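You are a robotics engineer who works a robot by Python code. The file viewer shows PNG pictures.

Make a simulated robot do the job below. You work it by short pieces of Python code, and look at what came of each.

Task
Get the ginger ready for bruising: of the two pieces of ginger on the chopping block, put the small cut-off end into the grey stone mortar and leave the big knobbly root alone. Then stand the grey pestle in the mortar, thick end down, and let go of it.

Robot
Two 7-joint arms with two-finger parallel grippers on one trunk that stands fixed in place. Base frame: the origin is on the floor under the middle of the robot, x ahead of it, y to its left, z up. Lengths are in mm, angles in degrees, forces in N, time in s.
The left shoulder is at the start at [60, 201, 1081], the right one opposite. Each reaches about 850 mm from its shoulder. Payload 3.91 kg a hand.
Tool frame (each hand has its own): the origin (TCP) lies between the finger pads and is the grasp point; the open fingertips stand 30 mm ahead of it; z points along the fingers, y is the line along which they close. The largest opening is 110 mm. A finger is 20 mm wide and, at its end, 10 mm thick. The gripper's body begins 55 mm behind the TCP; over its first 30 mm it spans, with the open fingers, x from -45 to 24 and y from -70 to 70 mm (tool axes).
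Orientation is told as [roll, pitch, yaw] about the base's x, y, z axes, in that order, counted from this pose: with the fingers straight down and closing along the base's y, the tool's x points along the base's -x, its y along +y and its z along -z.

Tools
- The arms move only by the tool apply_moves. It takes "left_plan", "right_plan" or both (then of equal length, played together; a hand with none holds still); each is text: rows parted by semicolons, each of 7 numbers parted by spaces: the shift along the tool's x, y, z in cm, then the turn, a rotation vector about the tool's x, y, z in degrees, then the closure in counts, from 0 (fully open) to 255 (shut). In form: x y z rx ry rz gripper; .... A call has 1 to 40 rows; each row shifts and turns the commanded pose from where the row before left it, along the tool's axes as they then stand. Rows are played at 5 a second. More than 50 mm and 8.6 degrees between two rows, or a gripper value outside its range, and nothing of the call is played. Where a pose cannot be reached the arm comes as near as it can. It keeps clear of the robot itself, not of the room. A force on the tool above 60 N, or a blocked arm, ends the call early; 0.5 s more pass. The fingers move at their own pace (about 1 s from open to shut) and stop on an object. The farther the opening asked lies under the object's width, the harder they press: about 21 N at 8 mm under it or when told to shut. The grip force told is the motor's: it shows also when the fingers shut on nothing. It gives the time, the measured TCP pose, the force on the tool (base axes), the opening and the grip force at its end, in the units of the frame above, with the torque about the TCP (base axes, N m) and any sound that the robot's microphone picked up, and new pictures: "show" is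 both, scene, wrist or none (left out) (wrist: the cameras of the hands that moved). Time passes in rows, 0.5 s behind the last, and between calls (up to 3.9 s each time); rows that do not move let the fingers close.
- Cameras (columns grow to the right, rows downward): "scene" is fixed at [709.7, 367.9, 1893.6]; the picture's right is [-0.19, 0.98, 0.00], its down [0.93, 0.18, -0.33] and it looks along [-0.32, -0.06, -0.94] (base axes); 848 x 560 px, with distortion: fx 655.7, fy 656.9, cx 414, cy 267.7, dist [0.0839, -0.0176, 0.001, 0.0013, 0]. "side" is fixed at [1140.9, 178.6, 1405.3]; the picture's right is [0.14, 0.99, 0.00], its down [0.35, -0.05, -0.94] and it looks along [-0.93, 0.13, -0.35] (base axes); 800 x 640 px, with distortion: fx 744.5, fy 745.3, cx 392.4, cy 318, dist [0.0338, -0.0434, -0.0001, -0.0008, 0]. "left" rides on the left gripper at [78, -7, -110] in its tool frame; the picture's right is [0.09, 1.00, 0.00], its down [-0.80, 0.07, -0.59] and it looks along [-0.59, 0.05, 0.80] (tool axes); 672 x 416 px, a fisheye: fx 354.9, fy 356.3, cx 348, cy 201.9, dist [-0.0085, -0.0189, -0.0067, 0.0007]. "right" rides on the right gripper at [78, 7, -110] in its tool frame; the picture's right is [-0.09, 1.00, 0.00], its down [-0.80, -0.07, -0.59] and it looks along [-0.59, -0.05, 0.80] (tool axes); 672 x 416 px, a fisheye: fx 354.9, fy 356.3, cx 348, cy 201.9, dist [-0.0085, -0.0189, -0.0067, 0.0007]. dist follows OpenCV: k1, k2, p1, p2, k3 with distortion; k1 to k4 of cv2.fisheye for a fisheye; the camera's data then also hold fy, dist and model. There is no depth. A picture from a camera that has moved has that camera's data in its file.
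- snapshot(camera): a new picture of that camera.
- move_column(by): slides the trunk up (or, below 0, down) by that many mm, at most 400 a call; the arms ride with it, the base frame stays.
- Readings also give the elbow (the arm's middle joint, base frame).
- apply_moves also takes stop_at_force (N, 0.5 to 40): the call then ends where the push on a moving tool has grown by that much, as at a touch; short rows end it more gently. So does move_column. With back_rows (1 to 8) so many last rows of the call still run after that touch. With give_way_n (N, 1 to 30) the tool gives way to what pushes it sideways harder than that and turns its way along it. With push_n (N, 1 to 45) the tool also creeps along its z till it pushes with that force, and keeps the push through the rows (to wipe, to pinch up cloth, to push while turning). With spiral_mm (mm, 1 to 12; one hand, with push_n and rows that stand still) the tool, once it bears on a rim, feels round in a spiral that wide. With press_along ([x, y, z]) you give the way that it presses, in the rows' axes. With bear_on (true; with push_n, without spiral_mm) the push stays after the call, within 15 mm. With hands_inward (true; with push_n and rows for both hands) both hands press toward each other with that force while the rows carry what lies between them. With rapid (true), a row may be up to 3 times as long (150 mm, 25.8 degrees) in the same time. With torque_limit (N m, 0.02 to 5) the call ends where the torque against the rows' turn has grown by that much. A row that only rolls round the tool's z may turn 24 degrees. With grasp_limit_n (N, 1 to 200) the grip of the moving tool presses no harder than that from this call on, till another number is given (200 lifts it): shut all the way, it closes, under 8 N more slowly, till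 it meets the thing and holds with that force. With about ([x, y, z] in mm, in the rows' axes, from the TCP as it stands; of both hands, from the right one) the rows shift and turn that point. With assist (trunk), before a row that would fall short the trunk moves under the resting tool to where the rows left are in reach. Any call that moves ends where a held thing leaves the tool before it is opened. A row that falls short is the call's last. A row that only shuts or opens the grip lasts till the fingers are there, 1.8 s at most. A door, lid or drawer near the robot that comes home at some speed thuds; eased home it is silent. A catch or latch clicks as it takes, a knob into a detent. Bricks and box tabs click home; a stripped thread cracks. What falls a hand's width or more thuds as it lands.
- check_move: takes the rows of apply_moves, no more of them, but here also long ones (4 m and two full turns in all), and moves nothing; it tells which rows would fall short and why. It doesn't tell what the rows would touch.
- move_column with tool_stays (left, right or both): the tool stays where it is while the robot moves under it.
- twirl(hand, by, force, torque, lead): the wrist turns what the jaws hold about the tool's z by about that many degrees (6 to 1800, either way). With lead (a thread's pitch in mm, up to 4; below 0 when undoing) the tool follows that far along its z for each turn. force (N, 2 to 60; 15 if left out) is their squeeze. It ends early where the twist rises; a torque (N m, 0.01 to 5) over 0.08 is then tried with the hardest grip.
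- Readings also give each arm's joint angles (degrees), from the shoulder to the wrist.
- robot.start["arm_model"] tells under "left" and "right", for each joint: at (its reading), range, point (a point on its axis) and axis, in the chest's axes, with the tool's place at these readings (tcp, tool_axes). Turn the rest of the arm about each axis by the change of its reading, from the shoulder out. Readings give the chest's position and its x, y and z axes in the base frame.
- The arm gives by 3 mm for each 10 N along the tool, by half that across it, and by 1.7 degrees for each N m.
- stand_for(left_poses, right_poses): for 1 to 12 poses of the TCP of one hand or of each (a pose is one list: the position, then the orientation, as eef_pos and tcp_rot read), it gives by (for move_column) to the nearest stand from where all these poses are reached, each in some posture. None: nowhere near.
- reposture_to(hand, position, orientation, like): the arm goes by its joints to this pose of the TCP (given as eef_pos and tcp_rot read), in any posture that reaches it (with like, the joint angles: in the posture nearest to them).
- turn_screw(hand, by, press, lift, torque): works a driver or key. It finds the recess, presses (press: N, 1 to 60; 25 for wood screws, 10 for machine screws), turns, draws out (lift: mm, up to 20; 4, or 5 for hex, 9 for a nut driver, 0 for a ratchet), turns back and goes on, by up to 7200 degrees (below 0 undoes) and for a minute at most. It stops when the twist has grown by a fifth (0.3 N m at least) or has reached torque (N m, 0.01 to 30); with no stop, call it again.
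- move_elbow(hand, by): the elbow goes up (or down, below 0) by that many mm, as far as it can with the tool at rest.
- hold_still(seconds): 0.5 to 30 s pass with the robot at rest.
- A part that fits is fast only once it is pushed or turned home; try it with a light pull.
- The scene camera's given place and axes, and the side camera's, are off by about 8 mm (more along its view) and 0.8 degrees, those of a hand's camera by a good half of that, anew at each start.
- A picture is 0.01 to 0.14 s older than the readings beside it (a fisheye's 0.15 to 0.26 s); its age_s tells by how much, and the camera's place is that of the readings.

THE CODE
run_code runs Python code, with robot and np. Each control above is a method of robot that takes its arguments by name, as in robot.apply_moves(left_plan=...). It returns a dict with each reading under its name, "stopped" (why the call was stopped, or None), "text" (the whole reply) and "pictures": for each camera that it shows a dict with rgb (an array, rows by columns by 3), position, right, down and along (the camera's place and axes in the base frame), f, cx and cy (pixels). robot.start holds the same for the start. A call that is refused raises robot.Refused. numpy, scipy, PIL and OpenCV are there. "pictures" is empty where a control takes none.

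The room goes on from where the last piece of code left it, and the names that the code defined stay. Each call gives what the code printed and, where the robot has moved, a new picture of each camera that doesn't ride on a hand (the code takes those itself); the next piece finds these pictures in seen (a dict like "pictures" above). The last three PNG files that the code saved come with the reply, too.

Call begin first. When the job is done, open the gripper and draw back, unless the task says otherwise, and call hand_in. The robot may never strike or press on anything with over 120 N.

Request:
begin()

```text
The code runs in /workdir/runs/start0.
t: 0.0
left_eef_pos: [261.7, 360.6, 1334.6]
left_tcp_rot: [-0.1, 0.1, 0.0]
left_ft_force: [0.5, -0.5, 0.0]
left_torque: [0.02, -0.02, -0.03]
left_finger_gap: 110.0
left_grasp_force: 0.1
left_joint angles: [47.0, -15.3, 31.1, 72.0, -12.6, 114.8, -22.3]
left_elbow: [-0.3, 252.4, 1409.9]
right_eef_pos: [376.6, 12.3, 1249.8]
right_tcp_rot: [0.0, 0.1, 0.0]
right_ft_force: [-1.0, -0.6, 0.9]
right_torque: [0.0, 0.02, -0.04]
right_finger_gap: 110.1
right_grasp_force: 0.2
right_joint angles: [-45.4, 25.2, 1.0, 69.8, -14.3, 99.5, 45.7]
right_elbow: [161.5, -207.4, 1409.0]
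trunk travel left (down, up): [-525.0, 65.0]
chest position: [0.8, 1.7, 1080.5]
chest axes: [[1.0, 0.0, -0.001], [0.0, 1.0, -0.0007], [0.001, 0.0007, 1.0]]
at 0 s; pictures: scene, side
```

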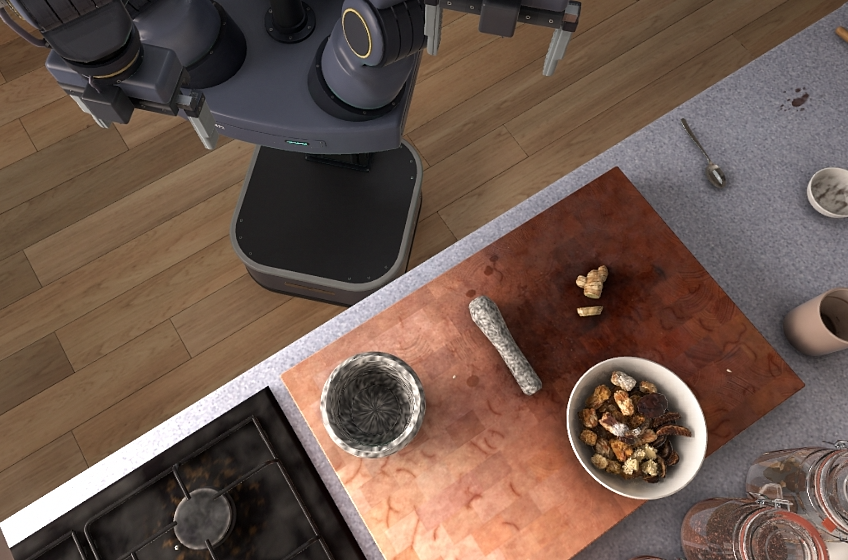

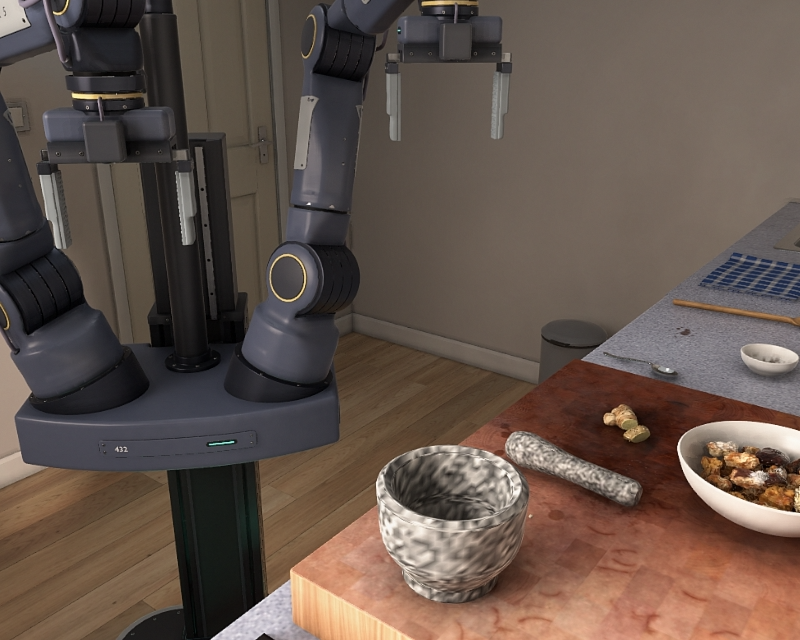

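```python
import cv2, json
from PIL import Image
from scipy.spatial.transform import Rotation as Rot
S=robot.start
print(S.keys())
for k,v in S['pictures'].items():
    print(k,{a:(b if a!='rgb' else b.shape) for a,b in v.items()})
print(S['arm_model'])
def crop(p,box,sc,name):
    im=Image.fromarray(p['rgb']).crop(box); im=im.resize((im.width*sc,im.height*sc),Image.BICUBIC); im.save(name)
crop(S['pictures']['scene'],(440,230,660,420),5,'a.png')
crop(S['pictures']['side'],(480,380,700,530),5,'b.png')
```

```text
dict_keys(['stopped', 'text', 't', 'left_eef_pos', 'left_tcp_rot', 'left_ft_force', 'left_torque', 'left_finger_gap', 'left_grasp_force', 'left_joint angles', 'left_elbow', 'right_eef_pos', 'right_tcp_rot', 'right_ft_force', 'right_torque', 'right_finger_gap', 'right_grasp_force', 'right_joint angles', 'right_elbow', 'trunk travel left (down, up)', 'chest position', 'chest axes', 'pictures', 'arm_model'])
scene {'position': array([ 709.7,  367.9, 1893.6]), 'right': array([-0.1906,  0.9817,  0.    ]), 'down': array([ 0.9269,  0.18  , -0.3294]), 'along': array([-0.3234, -0.0628, -0.9442]), 'f': 655.7, 'cx': 414.0, 'cy': 267.7, 'fy': 656.9, 'dist': array([ 0.0839, -0.0176,  0.001 ,  0.0013,  0.    ]), 'model': 'radial', 'age_s': 0.042, 'rgb': (560, 848, 3)}
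right {'position': array([ 299. ,   17.5, 1358.6]), 'right': array([ 8.87e-02,  9.96e-01, -2.00e-04]), 'down': array([ 0.8022, -0.0713,  0.5928]), 'along': array([ 0.5904, -0.0528, -0.8053]), 'f': 354.9, 'cx': 348.0, 'cy': 201.9, 'fy': 356.3, 'dist': array([-0.0085, -0.0189, -0.0067,  0.0007]), 'model': 'fisheye', 'age_s': 0.18, 'rgb': (416, 672, 3)}
left {'position': array([ 185.2,  353. , 1444.3]), 'right': array([-0.086 ,  0.9963, -0.0011]), 'down': array([0.8022, 0.0699, 0.5929]), 'along': array([ 0.5909,  0.0502, -0.8052]), 'f': 354.9, 'cx': 348.0, 'cy': 201.9, 'fy': 356.3, 'dist': array([-0.0085, -0.0189, -0.0067,  0.0007]), 'model': 'fisheye', 'age_s': 0.245, 'rgb': (416, 672, 3)}
side {'position': array([1140.9,  178.6, 1405.3]), 'right': array([0.138 , 0.9904, 0.    ]), 'down': array([ 0.3488, -0.0486, -0.9359]), 'along': array([-0.927 ,  0.1292, -0.3522]), 'f': 744.5, 'cx': 392.4, 'cy': 318.0, 'fy': 745.3, 'dist': array([ 0.0338, -0.0434, -0.0001, -0.0008,  0.    ]), 'model': 'radial', 'age_s': 0.047, 'rgb': (640, 800, 3)}
{'left': {'at': [46.99, -15.27, 31.09, 72.05, -12.57, 114.77, -22.32], 'range': [[-129.0, 129.0], [-84.0, 118.0], [-147.0, 147.0], [2.0, 152.0], [-164.0, 164.0], [-115.0, 115.0], [-172.0, 172.0]], 'point': [[59.1, 145.6, -150.8], [58.9, 200.7, 0.4], [40.6, 215.8, 99.0], [-2.1, 251.1, 329.0], [81.7, 285.5, 371.0], [259.8, 358.6, 460.1], [259.9, 358.7, 390.1]], 'axis': [[-0.0009, 0.3423, 0.9396], [-0.731, 0.641, -0.2342], [0.1806, -0.1493, -0.9722], [-0.2862, 0.9377, -0.1972], [-0.8395, -0.3445, -0.4201], [-0.3798, 0.9251, 0.0003], [-0.001, -0.0008, 1.0]], 'slides': [False, False, False, False, False, False, False], 'tcp': [260.0, 358.8, 255.1], 'tool_axes': [[-1.0, -0.0001, -0.001], [-0.0001, 1.0, 0.0008], [0.001, 0.0008, -1.0]]}, 'right': {'at':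 [-45.37, 25.17, 0.97, 69.84, -14.3, 99.49, 45.74], 'range': [[-129.0, 129.0], [-84.0, 118.0], [-147.0, 147.0], [2.0, 152.0], [-164.0, 164.0], [-115.0, 115.0], [-172.0, 172.0]], 'point': [[59.1, -146.8, -151.0], [58.9, -202.1, 0.1], [89.1, -204.8, 96.9], [159.6, -211.1, 322.7], [228.3, -140.6, 339.3], [374.4, 9.2, 374.5], [374.4, 9.2, 304.5]], 'axis': [[0.0009, 0.3435, -0.9392], [-0.7119, 0.6598, 0.2407], [0.2979, -0.0267, 0.9542], [-0.7225, 0.647, 0.2436], [0.6884, 0.7061, 0.166], [-0.7161, 0.698, 0.0001], [0.0007, 0.0008, -1.0]], 'slides': [False, False, False, False, False, False, False], 'tcp': [374.5, 9.3, 169.5], 'tool_axes': [[-1.0, 0.0001, -0.0007], [0.0001, 1.0, 0.0008], [0.0007, 0.0008, -1.0]]}}
at 0 s; pictures: a.png, b.png
```

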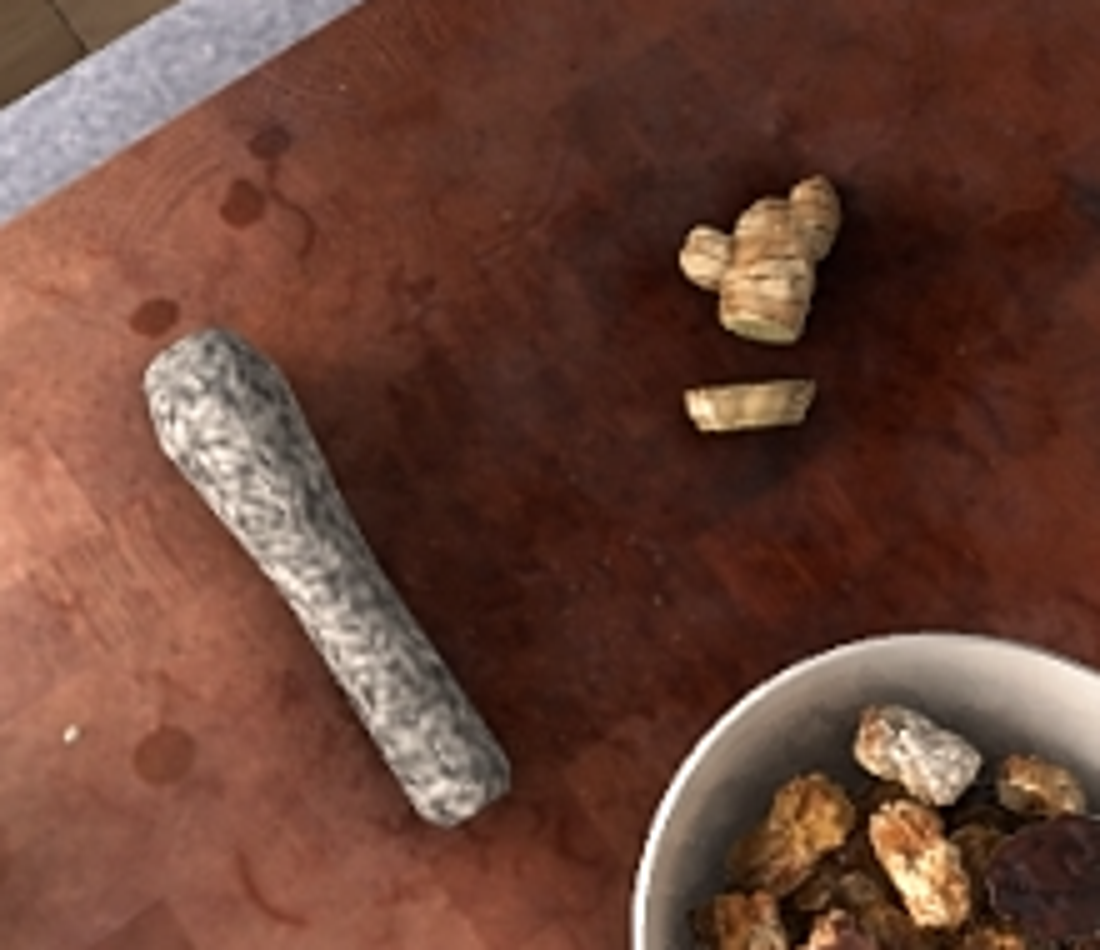

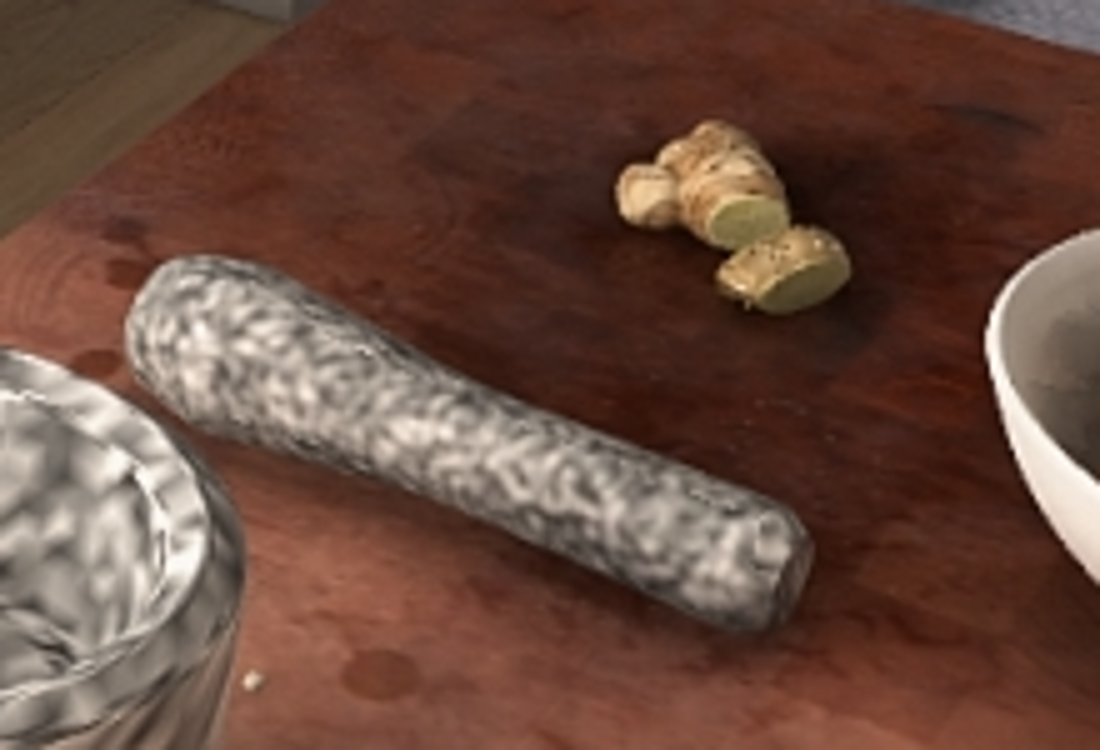

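```python
def ray(p,u,v):
    K=np.array([[p['f'],0,p['cx']],[0,p.get('fy',p['f']),p['cy']],[0,0,1.]])
    pt=np.array([[[u,v]]],float)
    if p['model']=='fisheye': n=cv2.fisheye.undistortPoints(pt,K,np.array(p['dist'],float))[0,0]
    else: n=cv2.undistortPoints(pt,K,np.array(p['dist'],float))[0,0]
    d=n[0]*p['right']+n[1]*p['down']+p['along']
    return np.array(p['position'],float),d/np.linalg.norm(d)
def proj(p,X):
    X=np.atleast_2d(np.array(X,float))-p['position']
    c=np.stack([X@p['right'],X@p['down'],X@p['along']],1)
    K=np.array([[p['f'],0,p['cx']],[0,p.get('fy',p['f']),p['cy']],[0,0,1.]])
    if p['model']=='fisheye': o=cv2.fisheye.projectPoints(c[None],np.zeros(3),np.zeros(3),K,np.array(p['dist'],float))[0]
    else: o=cv2.projectPoints(c,np.zeros(3),np.zeros(3),K,np.array(p['dist'],float))[0]
    return o.reshape(-1,2)
def tri(*obs):
    A=np.zeros((3,3));b=np.zeros(3);rs=[]
    for p,u,v in obs:
        o,d=ray(p,u,v);M=np.eye(3)-np.outer(d,d);A+=M;b+=M@o;rs.append((o,M))
    X=np.linalg.solve(A,b)
    return X.round(1),[round(float(np.linalg.norm(M@(X-o))),1) for o,M in rs]
def onz(p,u,v,z):
    o,d=ray(p,u,v);return (o+d*(z-o[2])/d[2]).round(1)
sc=S['pictures']['scene'];sd=S['pictures']['side']
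print('slice',tri((sc,590,311),(sd,637,434)))
print('root',tri((sc,593,283),(sd,623,416)))
print('thick',tri((sc,482,308),(sd,520,447)))
print('thin',tri((sc,531,386),(sd,630,492)))
print('mortar rim c',tri((sc,373,404),(sd,452,485)))
print('corner',tri((sc,282,375),(sd,291,570)))
print('corner2',tri((sc,617,167),(sd,579,360)))
print('crumb',tri((sc,454,377),(sd,530.5,516)))
print('bowl',tri((sc,637,427),(sd,775,468)))
Image.fromarray(S['pictures']['left']['rgb']).save('l.png');Image.fromarray(S['pictures']['right']['rgb']).save('r.png')
```

```text
slice (array([409.1, 571.5, 965.8]), [1.4, 1.4])
root (array([366.5, 571.9, 967.2]), [2.4, 2.4])
thick (array([438.8, 417.6, 978. ]), [2.6, 2.6])
thin (array([536.1, 501.7, 976.3]), [3.0, 3.0])
mortar rim c (array([ 611.1,  299.5, 1051.5]), [4.0, 4.0])
corner (array([584.8, 158.5, 959.5]), [6.0, 6.0])
corner2 (array([161.1, 593.9, 951.8]), [4.5, 4.5])
crumb (array([542.2, 396.3, 962.3]), [3.8, 3.8])
bowl (array([ 566.9,  634.7, 1011.7]), [0.5, 0.5])
at 0 s; pictures: l.png, r.png
```

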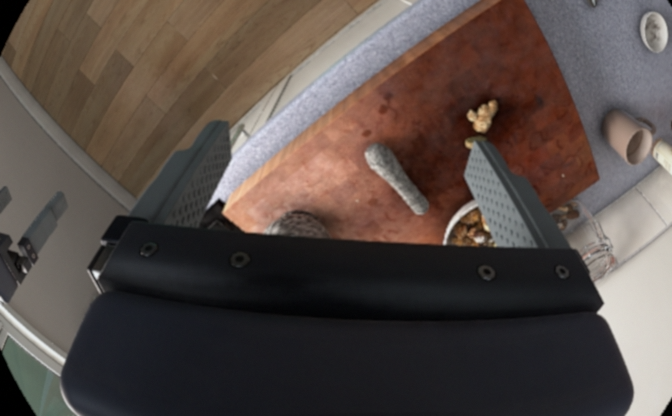

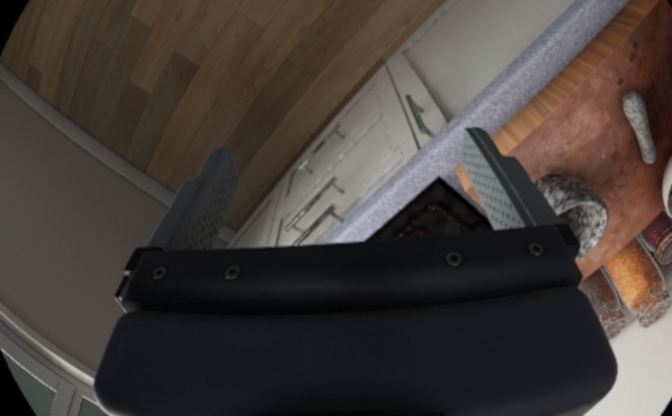

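```python
R0=np.diag([-1.,1,-1])
def RM(rpy): return Rot.from_euler('xyz',rpy,degrees=True).as_matrix()@R0
def RPY(R): return Rot.from_matrix(R@R0.T).as_euler('xyz',degrees=True)
last=S; grip={'left':0,'right':0}
def pose(h='left'): return np.array(last[h+'_eef_pos'],float),RM(last[h+'_tcp_rot'])
def rows(p0,Ra,p1,Rb,g,step=25,astep=6,nmin=1):
    rv=Rot.from_matrix(Ra.T@Rb).as_rotvec()
    n=int(max(nmin,np.ceil(np.linalg.norm(p1-p0)/step),np.ceil(np.degrees(np.linalg.norm(rv))/astep)))
    out=[];R=Ra
    for i in range(n):
        d=R.T@((p1-p0)/n)/10
        out.append(list(d)+list(np.degrees(rv)/n)+[g]);R=R@Rot.from_rotvec(rv/n).as_matrix()
    return out
def txt(rs): return '; '.join(' '.join('%.4f'%x for x in r[:6])+' %d'%r[6] for r in rs)
def rep(r,h='left'):
    print('t',r['t'],'stop',r['stopped'],'pos',r[h+'_eef_pos'],'rot',r[h+'_tcp_rot'],'F',r[h+'_ft_force'],'T',r[h+'_torque'],'gap',r[h+'_finger_gap'],'gf',r[h+'_grasp_force'],'\n  j',r[h+'_joint angles'],'elb',r[h+'_elbow'],'chest',r.get('chest position'))
    for l in r['text'].split('\n'):
        if any(w in l.lower() for w in ['sound','short','heard','thud','click']): print('  !!',l)
def go(p,R=None,g=None,h='left',step=25,astep=6,tail=0,check=False,**kw):
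    global last
    p0,Ra=pose(h)
    if R is None: R=Ra
    elif np.shape(R)==(3,): R=RM(R)
    if g is None: g=grip[h]
    rs=rows(p0,Ra,np.array(p,float),R,g,step,astep)+[[0]*6+[g]]*tail
    if check:
        r=robot.check_move(**{h+'_plan':txt(rs)});print(r['text']);return r
    r=robot.apply_moves(**{h+'_plan':txt(rs)},**kw);last=r;grip[h]=g;rep(r,h);return r
def snap(c,name=None,s=2):
    p=robot.snapshot(camera=c)['pictures'][c]
    if name:
        im=Image.fromarray(p['rgb']);im.resize((im.width*s,im.height*s),Image.BICUBIC).save(name)
    return p
go([400,555,1150],[0,0,18],check=True)
r=go([400,555,1150],[0,0,18],tail=2)
print(r['text'])
L1=snap('left','l.png')
```

```text
every row is in reach
t 4.1 stop None pos [400.8, 553.7, 1150.7] rot [0.3, 0.1, 18.0] F [0.6, 0.0, -0.5] T [0.0, 0.01, 0.02] gap 110.0 gf 0.1 
  j [49.2, 19.2, 22.4, 61.0, -25.0, 90.7, -13.2] elb [131.0, 393.3, 1351.4] chest [1.3, 1.4, 1080.1]
t: 4.1
left_eef_pos: [400.8, 553.7, 1150.7]
left_tcp_rot: [0.3, 0.1, 18.0]
left_ft_force: [0.6, 0.0, -0.5]
left_mean force: [0.3, -0.05, 0.02]
left_torque: [0.0, 0.01, 0.02]
left_finger_gap: 110.0
left_grasp_force: 0.1
left_joint angles: [49.2, 19.2, 22.4, 61.0, -25.0, 90.7, -13.2]
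left_elbow: [131.0, 393.3, 1351.4]
right_eef_pos: [376.7, 12.6, 1250.0]
right_tcp_rot: [-0.1, 0.1, 0.0]
right_ft_force: [-0.2, 0.8, 0.4]
right_mean force: [0.03, 0.12, 0.02]
right_torque: [0.0, -0.04, 0.03]
right_finger_gap: 110.1
right_grasp_force: 0.2
right_joint angles: [-45.4, 25.1, 1.0, 69.9, -14.3, 99.6, 45.7]
right_elbow: [161.1, -209.1, 1407.0]
left joints allow a turn about the tool's z of: [170.0, -190.0]
trunk travel left (down, up): [-525.0, 65.0]
chest position: [1.3, 1.4, 1080.1]
chest axes: [[1.0, 0.0, -0.0014], [0.0, 1.0, -0.0012], [0.0014, 0.0012, 1.0]]
at 4 s; pictures: scene, side, l.png
```

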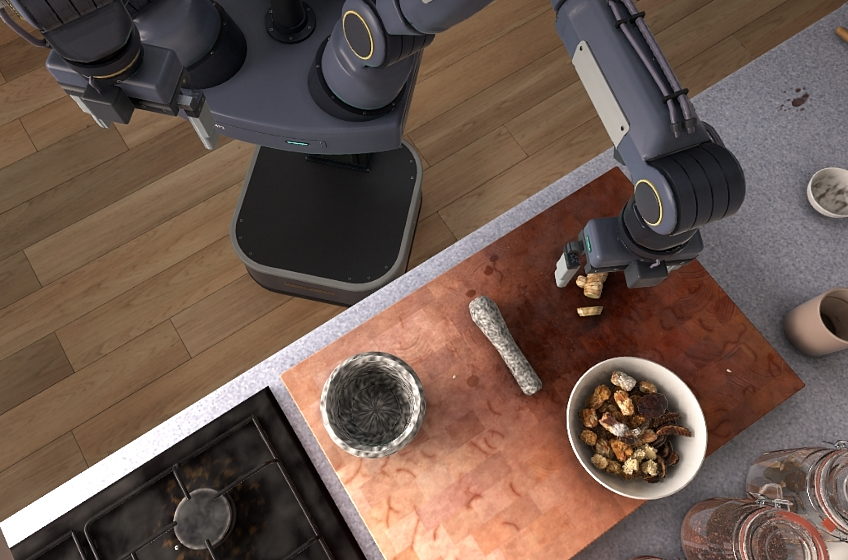

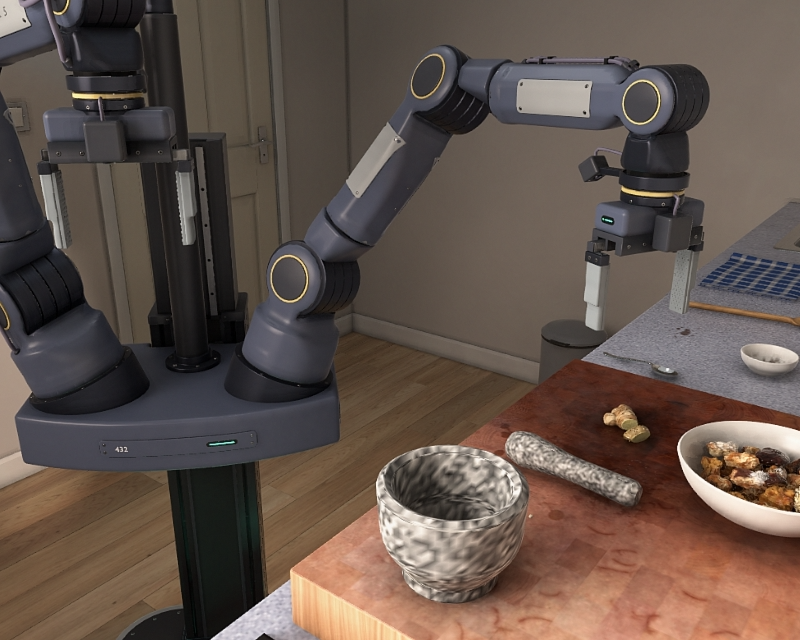

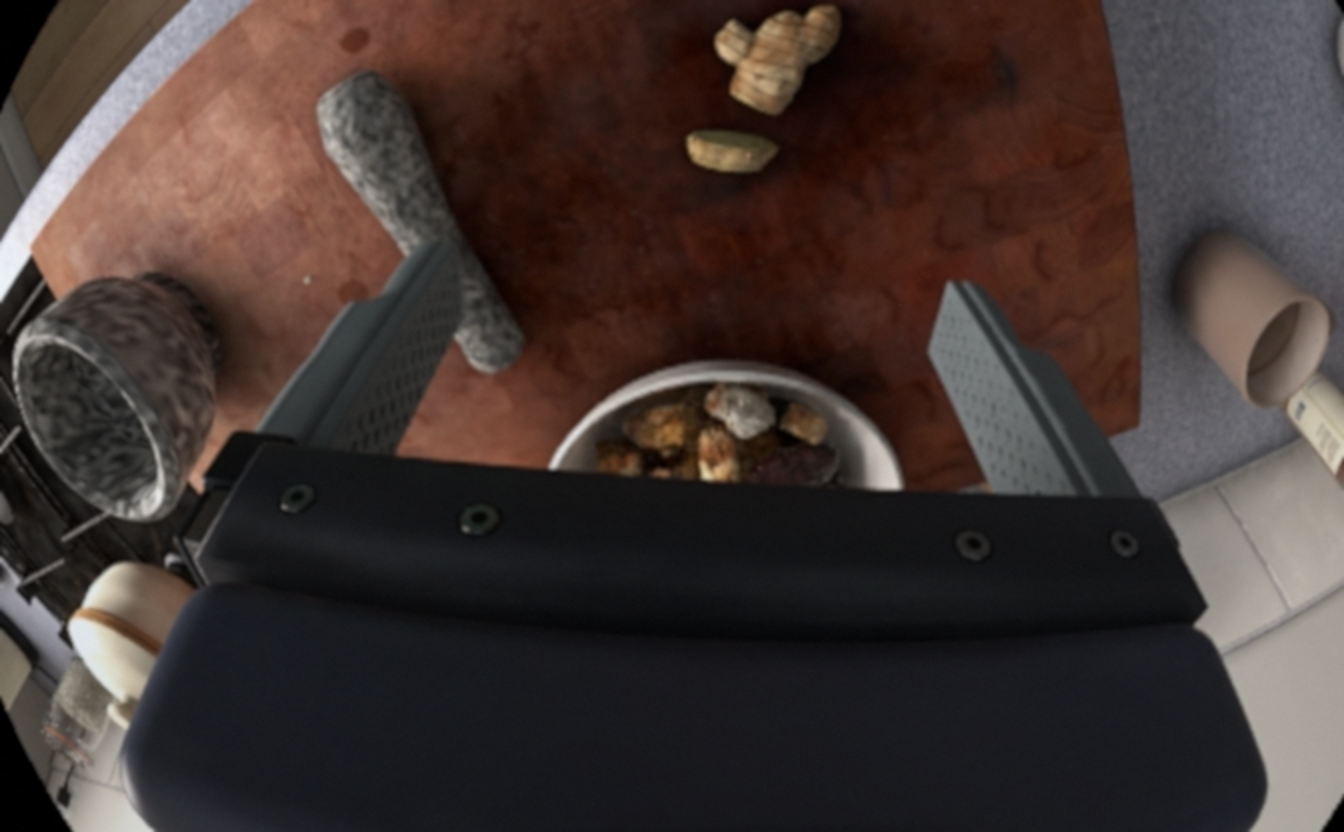

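```python
print('slice',tri((sc,590,311),(sd,637,434),(L1,365.5,75.5)), onz(L1,365.5,75.5,966))
print('crumb',tri((sc,454,377),(sd,530.5,516),(L1,153,140)))
print('tips proj',proj(L1,[pose()[0]+pose()[1]@np.array(v) for v in [(10,-55,30),(-10,-55,30),(10,55,30),(-10,55,30)]])*2)
r=go([395,565,1060],[0,0,18],g=110,tail=5)
L2=snap('left','l.png')
```

```text
slice (array([405. , 572.4, 961.7]), [2.3, 3.1, 2.7]) [401.6 570.2 966. ]
crumb (array([540.2, 395.3, 960.7]), [2.4, 5.5, 3.4])
tips proj [[457.05076878 259.28386458]
 [464.0996928  335.74019939]
 [941.17660112 297.67033302]
 [919.96304765 369.59313805]]
t 6.0 stop None pos [396.0, 565.0, 1060.8] rot [0.0, -0.3, 17.9] F [-0.3, -0.4, -0.5] T [0.01, 0.0, 0.03] gap 62.6 gf 0.1 
  j [55.3, 22.2, 23.1, 72.1, -25.4, 76.2, -13.2] elb [133.4, 408.4, 1341.8] chest [1.4, 1.5, 1080.3]
at 6 s; pictures: scene, side, l.png
```

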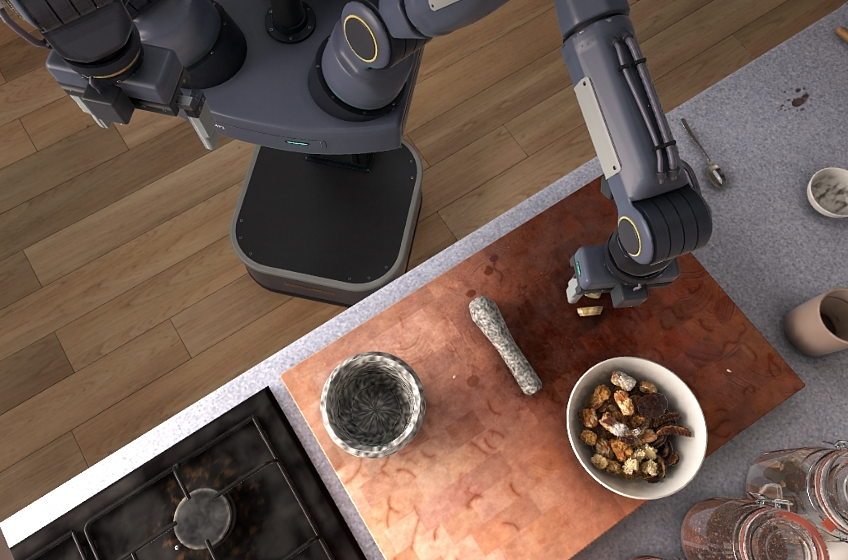

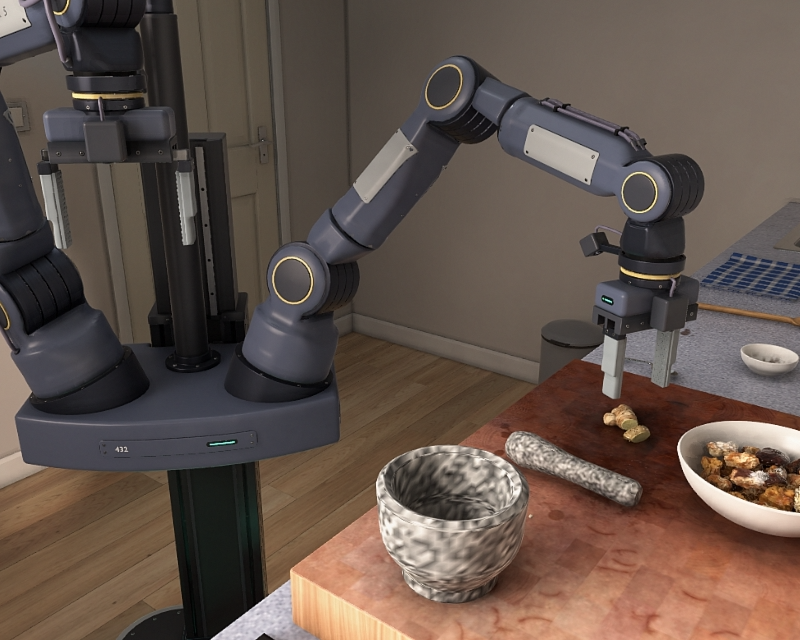

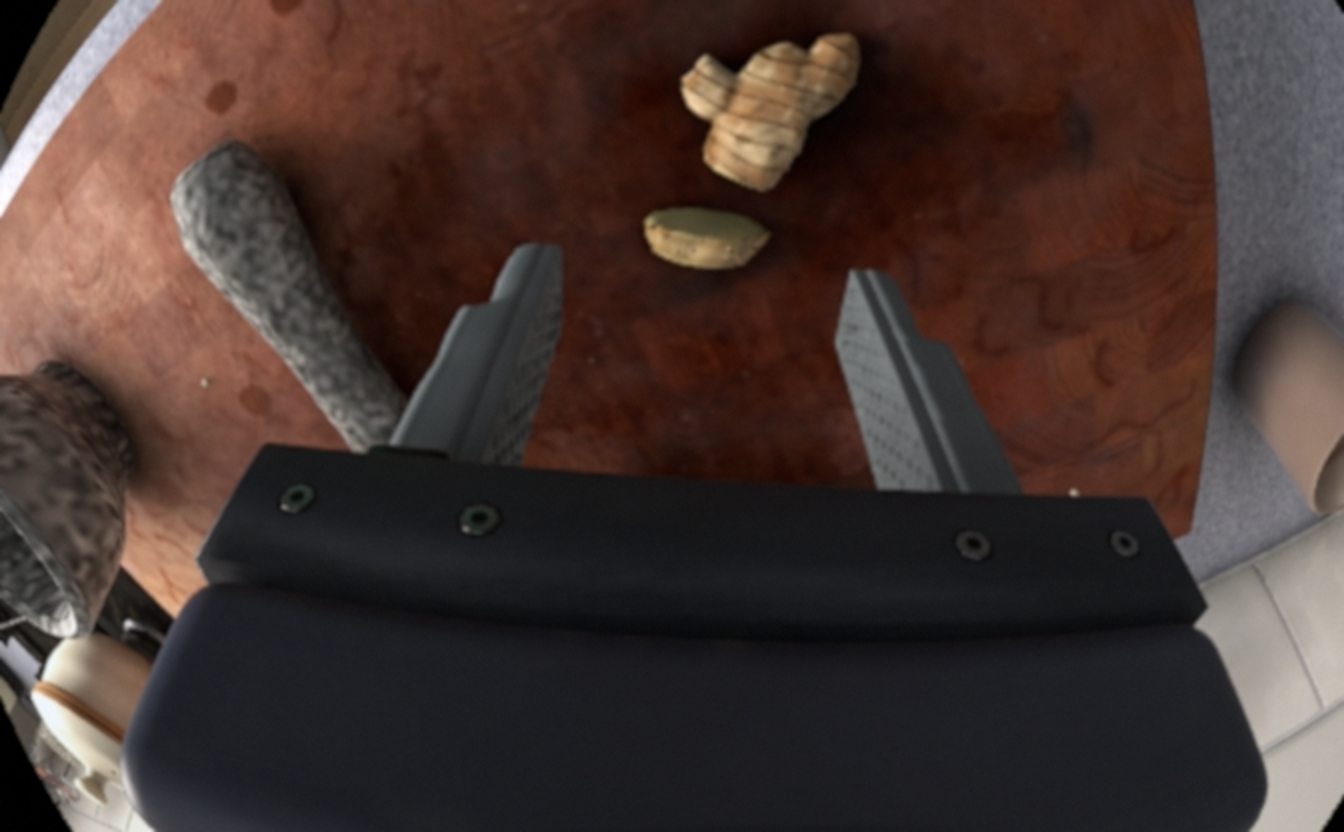

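```python
P={}
P['L2']=pose()
r=go([430,500,1130],[0,0,41],g=110)
r=go([470,445,1090],[0,0,41],g=110,tail=3)
L3=snap('left','l3.png')
r=go([480,400,1160],[0,0,10],g=110)
r=go([560,320,1160],[0,0,-20],g=110,tail=3)
L4=snap('left','l4.png')
r=go([615,300,1150],[0,0,20],g=110,tail=3)
L5=snap('left','l5.png')
```

```text
t 7.6 stop None pos [430.9, 502.2, 1130.8] rot [-0.2, 0.0, 40.8] F [-0.5, -0.1, -0.1] T [0.01, 0.05, 0.0] gap 62.6 gf 0.0 
  j [42.6, 18.7, 21.6, 68.5, -25.2, 86.1, 18.2] elb [138.7, 380.0, 1357.6] chest [1.4, 1.4, 1080.3]
t 9.1 stop None pos [468.7, 443.9, 1090.3] rot [0.0, 0.1, 41.4] F [0.0, 0.5, -0.4] T [0.01, 0.0, -0.02] gap 62.6 gf 0.1 
  j [35.3, 22.7, 21.8, 73.8, -27.9, 80.5, 29.6] elb [166.7, 378.3, 1349.3] chest [1.6, 1.2, 1080.3]
t 10.9 stop None pos [479.0, 400.1, 1159.6] rot [-0.2, 0.3, 9.9] F [0.1, 0.7, -0.3] T [-0.01, 0.03, 0.0] gap 62.6 gf 0.1 
  j [31.6, 21.9, 29.9, 66.8, -30.6, 92.4, 4.6] elb [164.8, 366.8, 1354.7] chest [1.6, 1.2, 1080.6]
t 12.5 stop None pos [557.6, 318.6, 1158.2] rot [0.2, -0.5, -20.1] F [0.8, 0.7, 1.2] T [0.04, 0.03, 0.02] gap 62.6 gf 0.0 
  j [17.5, 35.5, 33.4, 53.1, -38.9, 97.9, -13.9] elb [247.4, 352.0, 1318.0] chest [2.2, 1.1, 1080.3]
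t 14.6 stop None pos [617.7, 301.9, 1150.9] rot [0.2, 0.5, 20.0] F [0.2, -0.3, 0.0] T [-0.02, 0.0, -0.01] gap 62.6 gf 0.0 
  j [6.6, 49.8, 26.5, 28.4, -41.3, 105.6, 20.7] elb [315.3, 306.2, 1272.6] chest [2.4, 0.9, 1080.2]
at 15 s; pictures: scene, side, l3.png, l4.png, l5.png
```

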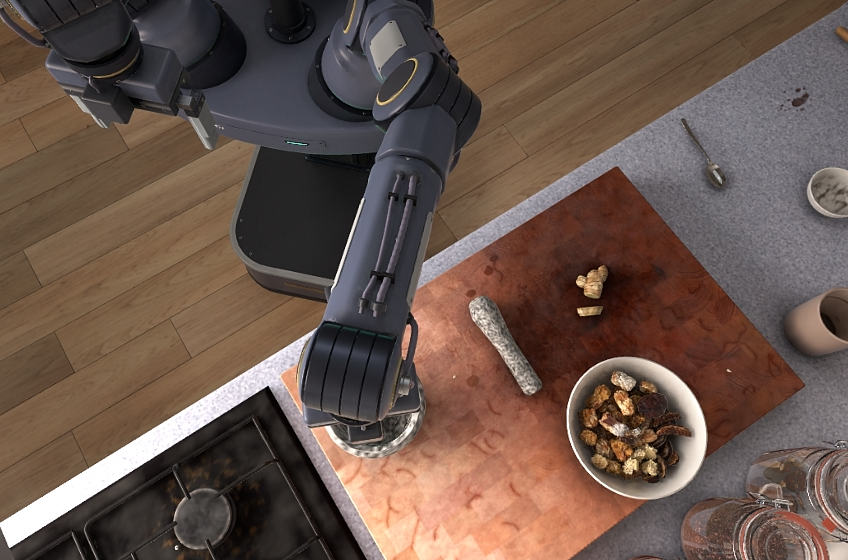

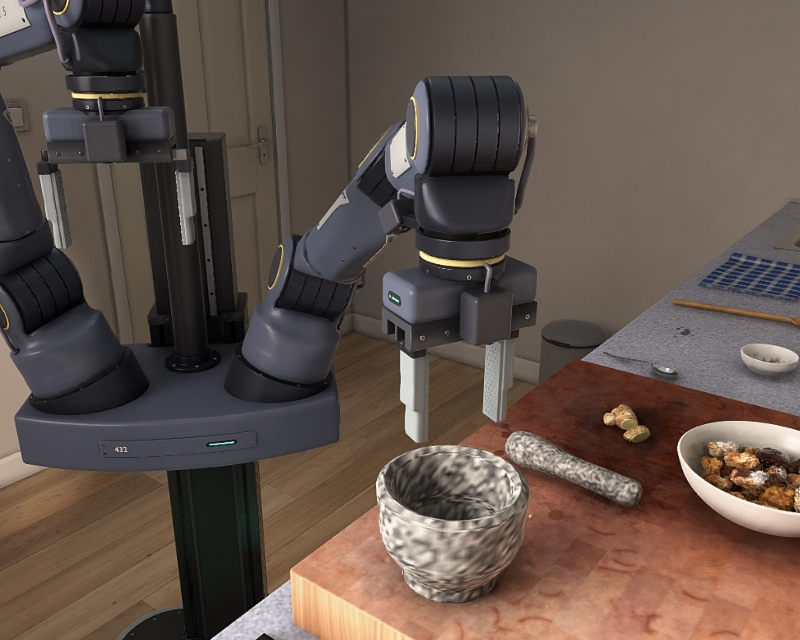

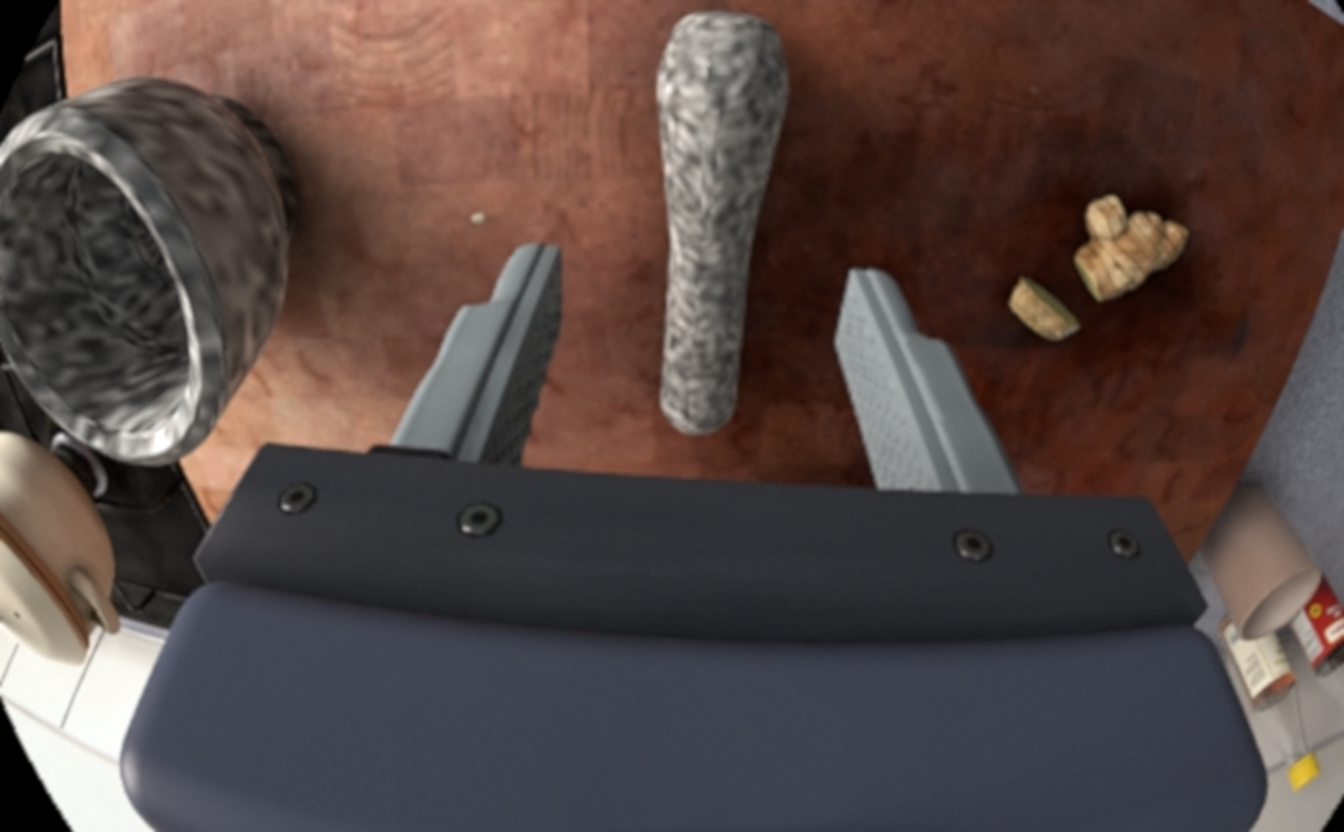

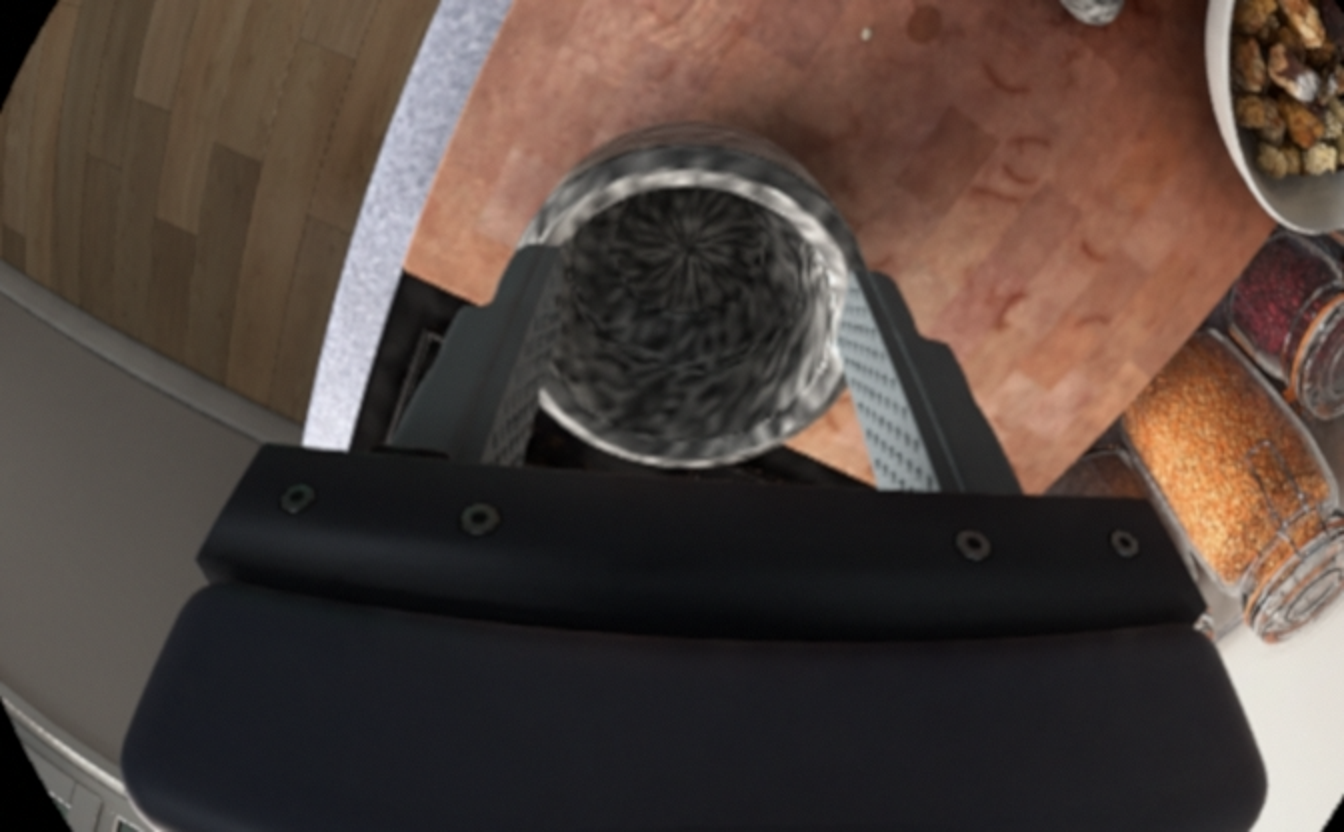

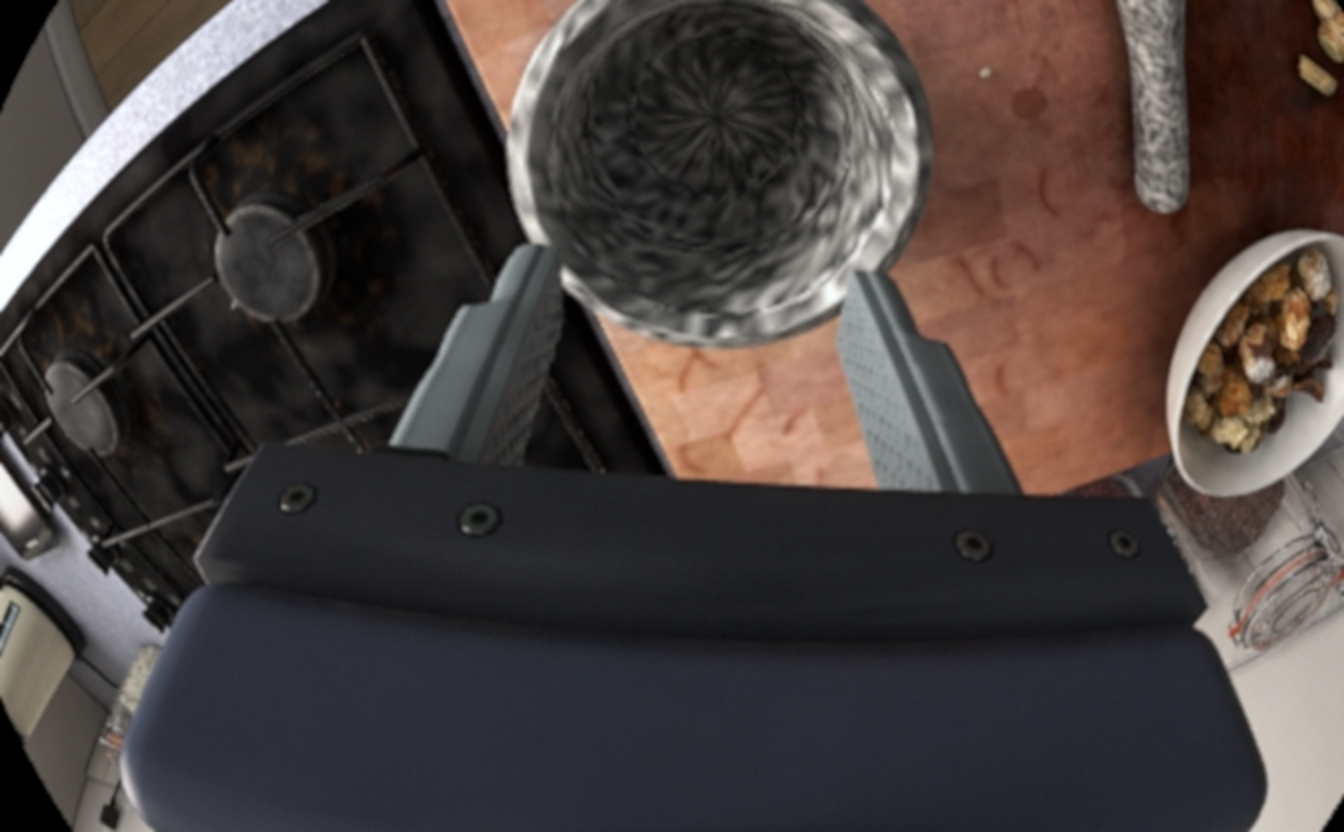

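```python
from scipy.optimize import least_squares
h2=lambda u,v:((u+.5)/2-.5,(v+.5)/2-.5)
cams={'sc':sc,'sd':sd,'L1':L1,'L2':L2,'L3':L3,'L4':L4,'L5':L5}
obs={
'crumb':{'sc':(453.7,376.5),'sd':(530.2,515.7),'L1':h2(306,280),'L2':h2(205,382),'L3':h2(478,217),'L4':h2(866,35),'L5':h2(985,72)},
'stA':{'sc':(472.2,380.6),'sd':(555.8,514.6),'L1':h2(353,294),'L2':h2(255,400),'L4':h2(925,23),'L5':h2(1029,103)},
'stB':{'sc':(470.6,293),'L1':h2(355,40),'L2':h2(221,97)},
'mb':{'L4':h2(689,245),'L5':h2(718,120),'sc':(375,408)},
'c1':{'sc':(281.5,375),'sd':(291,570),'L1':h2(32,248),'L4':h2(403,268)},
'c2':{'sc':(617,166.5),'sd':(579,360)},
'c3':{'sc':(804,385),'L1':h2(1139,427),'L2':h2(1191,532)},
'cr2':{'sc':(729,371),'L2':h2(1074,492)},
'slice':{'sc':(589.7,310.6),'sd':(636.3,433.6),'L1':h2(731,151),'L2':h2(706,238),'L3':h2(1043,309),'L5':h2(1317,75)},
}
def adj(p,x,hand):
    A=np.stack([p['right'],p['down'],p['along']],1)
    q=dict(p);q['position']=p['position']+A@x[:3]
    B=A@Rot.from_rotvec(np.radians(x[3:6])).as_matrix()
    q['right'],q['down'],q['along']=B.T
    return q
names=list(obs)
X0=np.array([tri(*[(cams[c],*uv) for c,uv in obs[n].items()])[0] for n in names])
p2,R2=P['L2']
tips=[((10,31.3,30),h2(851,269)),((-10,31.3,30),h2(836,342)),((10,-31.3,30),h2(561,247))]
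def res(x,show=False):
    C={c:adj(p,x[0:6] if c=='sc' else x[6:12] if c=='sd' else x[12:18],0) for c,p in cams.items()}
    X=x[18:].reshape(-1,3);r=[]
    for n,Xi in zip(names,X):
        for c,uv in obs[n].items():
            e=proj(C[c],Xi)[0]-uv;r+=list(e/0.8)
            if show: print(n,c,e.round(1),end='; ')
    for t,uv in tips:
        e=proj(C['L2'],p2+R2@np.array(t))[0]-uv;r+=list(e/2)
        if show: print('tip',e.round(1))
    r+=list(x[0:3]/6)+list(x[3:6]/.6)+list(x[6:9]/6)+list(x[9:12]/.6)+list(x[12:15]/3.5)+list(x[15:18]/.4)
    zs=[X[names.index(n)][2] for n in ['stA','stB','c1','c2','c3']]
    r+=list((np.array(zs)-np.mean(zs))/1.)
    return np.array(r)
sol=least_squares(res,np.r_[np.zeros(18),X0.ravel()],loss='soft_l1')
res(sol.x,True);xb=sol.x
print(xb[:18].reshape(3,6).round(2))
for n,Xi in zip(names,xb[18:].reshape(-1,3)): print(n,Xi.round(1))
def fix(p,c): return adj(p,{'scene':xb[0:6],'side':xb[6:12],'left':xb[12:18]}[c],0)
```

```text
crumb sc [-0.2 -0.2]; crumb sd [-0.1 -0. ]; crumb L1 [1.3 0.2]; crumb L2 [-1.   0.3]; crumb L3 [ 0.2 -0.2]; crumb L4 [ 0.3 -0.9]; crumb L5 [-1.3  0.4]; stA sc [-0.  -0.3]; stA sd [ 0.1 -0.1]; stA L1 [0.9 0.1]; stA L2 [-0.3  0. ]; stA L4 [ 0.1 -0.1]; stA L5 [-0.8  0. ]; stB sc [-0.2  0.2]; stB L1 [0.9 0.6]; stB L2 [-0.5 -0.5]; mb L4 [0.7 0.6]; mb L5 [-0.6 -1.2]; mb sc [ 1.1 -0.1]; c1 sc [-0.4  0.3]; c1 sd [-0.1 -0.1]; c1 L1 [-0.5  0.2]; c1 L4 [ 0.4 -0.7]; c2 sc [0.8 0.8]; c2 sd [-1.4 -0.4]; c3 sc [ 0.7 -0.6]; c3 L1 [-0.5 -0.7]; c3 L2 [-0.3  0.6]; cr2 sc [-0.4  0.2]; cr2 L2 [0.3 0. ]; slice sc [-1.  -0.2]; slice sd [1.3 0.6]; slice L1 [-0.1  0.2]; slice L2 [-0.4 -0.5]; slice L3 [0.8 0.4]; slice L5 [0.2 0.2]; tip [-0.7  0.5]
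tip [-1.3  1.8]
tip [2.9 0.4]
[[-0.26 -2.28  1.07  0.    0.19 -0.77]
 [ 0.71 -3.14 -8.37  0.64 -0.46  0.2 ]
 [-1.46  4.24 -0.41 -0.2  -0.14  0.29]]
crumb [537.1 395.8 969.8]
stA [537.  422.7 968.5]
stB [411.7 398.2 968.3]
mb [604.6 300.9 995.5]
c1 [584.3 158.3 968.2]
c2 [161.3 587.6 968. ]
c3 [445.6 868.4 968. ]
cr2 [448.9 769.3 966.7]
slice [404.5 569.  975.8]
at 15 s; pictures: none, as the robot has not moved
```

```python
C={c:fix(p,'scene' if c=='sc' else 'side' if c=='sd' else 'left') for c,p in cams.items()}
for z in (976,):
    print('L2 ends',onz(C['L2'],*h2(643,228),z),onz(C['L2'],*h2(771,236),z))
    print('L1 ends',onz(C['L1'],*h2(685,145),z),onz(C['L1'],*h2(779,150),z))
    print('sc ends',onz(C['sc'],576.5,309,z),onz(C['sc'],602.8,306,z),onz(C['sc'],579.5,316,z),onz(C['sc'],600,314,z))
    print('root face',onz(C['L2'],*h2(705,163),z),onz(C['L2'],*h2(768,191),z))
# rim fit
def overlay(p,pts,name,s=2,box=None):
    im=cv2.resize(p['rgb'],None,fx=s,fy=s,interpolation=cv2.INTER_CUBIC)
    for X in pts:
        for u,v in proj(p,X): cv2.circle(im,(int((u+.5)*s),int((v+.5)*s)),1,(0,255,0),-1)
    if box: im=im[box[1]*s:box[3]*s,box[0]*s:box[2]*s]
    if name: Image.fromarray(im).save(name)
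    return im
def circ(c,r,n=48):
    a=np.linspace(0,2*np.pi,n,endpoint=False);return np.array(c)+np.stack([r*np.cos(a),r*np.sin(a),0*a],1)
rim={'sd':[(386,482),(452,453),(520,487),(455,519),(410,461),(495,461)],
     'L4':[h2(690,187),h2(828,300),h2(690,455),h2(560,415)],
     'L5':[h2(530,170),h2(720,312),h2(893,150)],
     'L3':[h2(60,150),h2(188,340),h2(130,432)]}
def rr(x):
    return np.array([np.linalg.norm(onz(C[c],u,v,x[2])[:2]-x[:2])-x[3] for c in rim for u,v in rim[c]])
def onz(p,u,v,z):
    o,d=ray(p,u,v);return (o+d*(z-o[2])/d[2])
s=least_squares(rr,[605,300,1055,50]);print(s.x,rr(s.x).round(1))
m=s.x
a=overlay(C['sd'],[circ(m[:3],m[3]),circ(m[:3],m[3]+10),circ([m[0],m[1],968],38)],None,4,(360,420,560,620))
b=overlay(C['sc'],[circ(m[:3],m[3]),circ(m[:3],m[3]+10)],None,4,(280,310,480,510))
Image.fromarray(np.hstack([a,b])).save('a.png')
overlay(C['L4'],[circ(m[:3],m[3]),circ(m[:3],m[3]+10)],'b.png')
for n,(c,u,v) in {'thick sc':('sc',477,299),'thin sc':('sc',535,391.5),'thick L3':('L3',*h2(722,14)),'thin L3':('L3',*h2(697,434)),'thin L5':('L5',*h2(1163,213))}.items():
    print(n,onz(C[c],u,v,985).round(1))
for y,(l,r_) in {90:(657,789),240:(669,756),400:(660,739)}.items():
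    A,B=onz(C['L3'],*h2(l,y),984),onz(C['L3'],*h2(r_,y+3),984);print(((A+B)/2).round(1),np.linalg.norm(A-B))
```

```text
L2 ends [408.8 550.8 976. ] [396.4 586.9 976. ]
L1 ends [409.3 550.5 976. ] [395.9 587.  976. ]
sc ends [406.1 551.7 976. ] [393.8 588.  976. ] [415.6 557.1 976. ] [406.6 585.3 976. ]
root face [383.1 559.8 976. ] [383.7 579.9 976. ]
[ 607.45772953  297.35841584 1060.06838458   53.64940746] [ 0.7 -2.7  6.  -2.7 -4.1  3.1 -0.2 -1.9  2.3  5.5 -0.1 -5.1  2.2 -0.7
  0.7 -3.1]
thick sc [423.6 408.5 985. ]
thin sc [537.2 508.3 985. ]
thick L3 [426.9 404.9 985. ]
thin L3 [540.7 512.6 985. ]
thin L5 [539.3 510.4 985. ]
[443.4 422.9 984. ] 40.388114900739694
[480.9 457.9 984. ] 29.02001786254475
[529.6 502.4 984. ] 30.224589500130893
at 15 s; pictures: a.png, b.png
```

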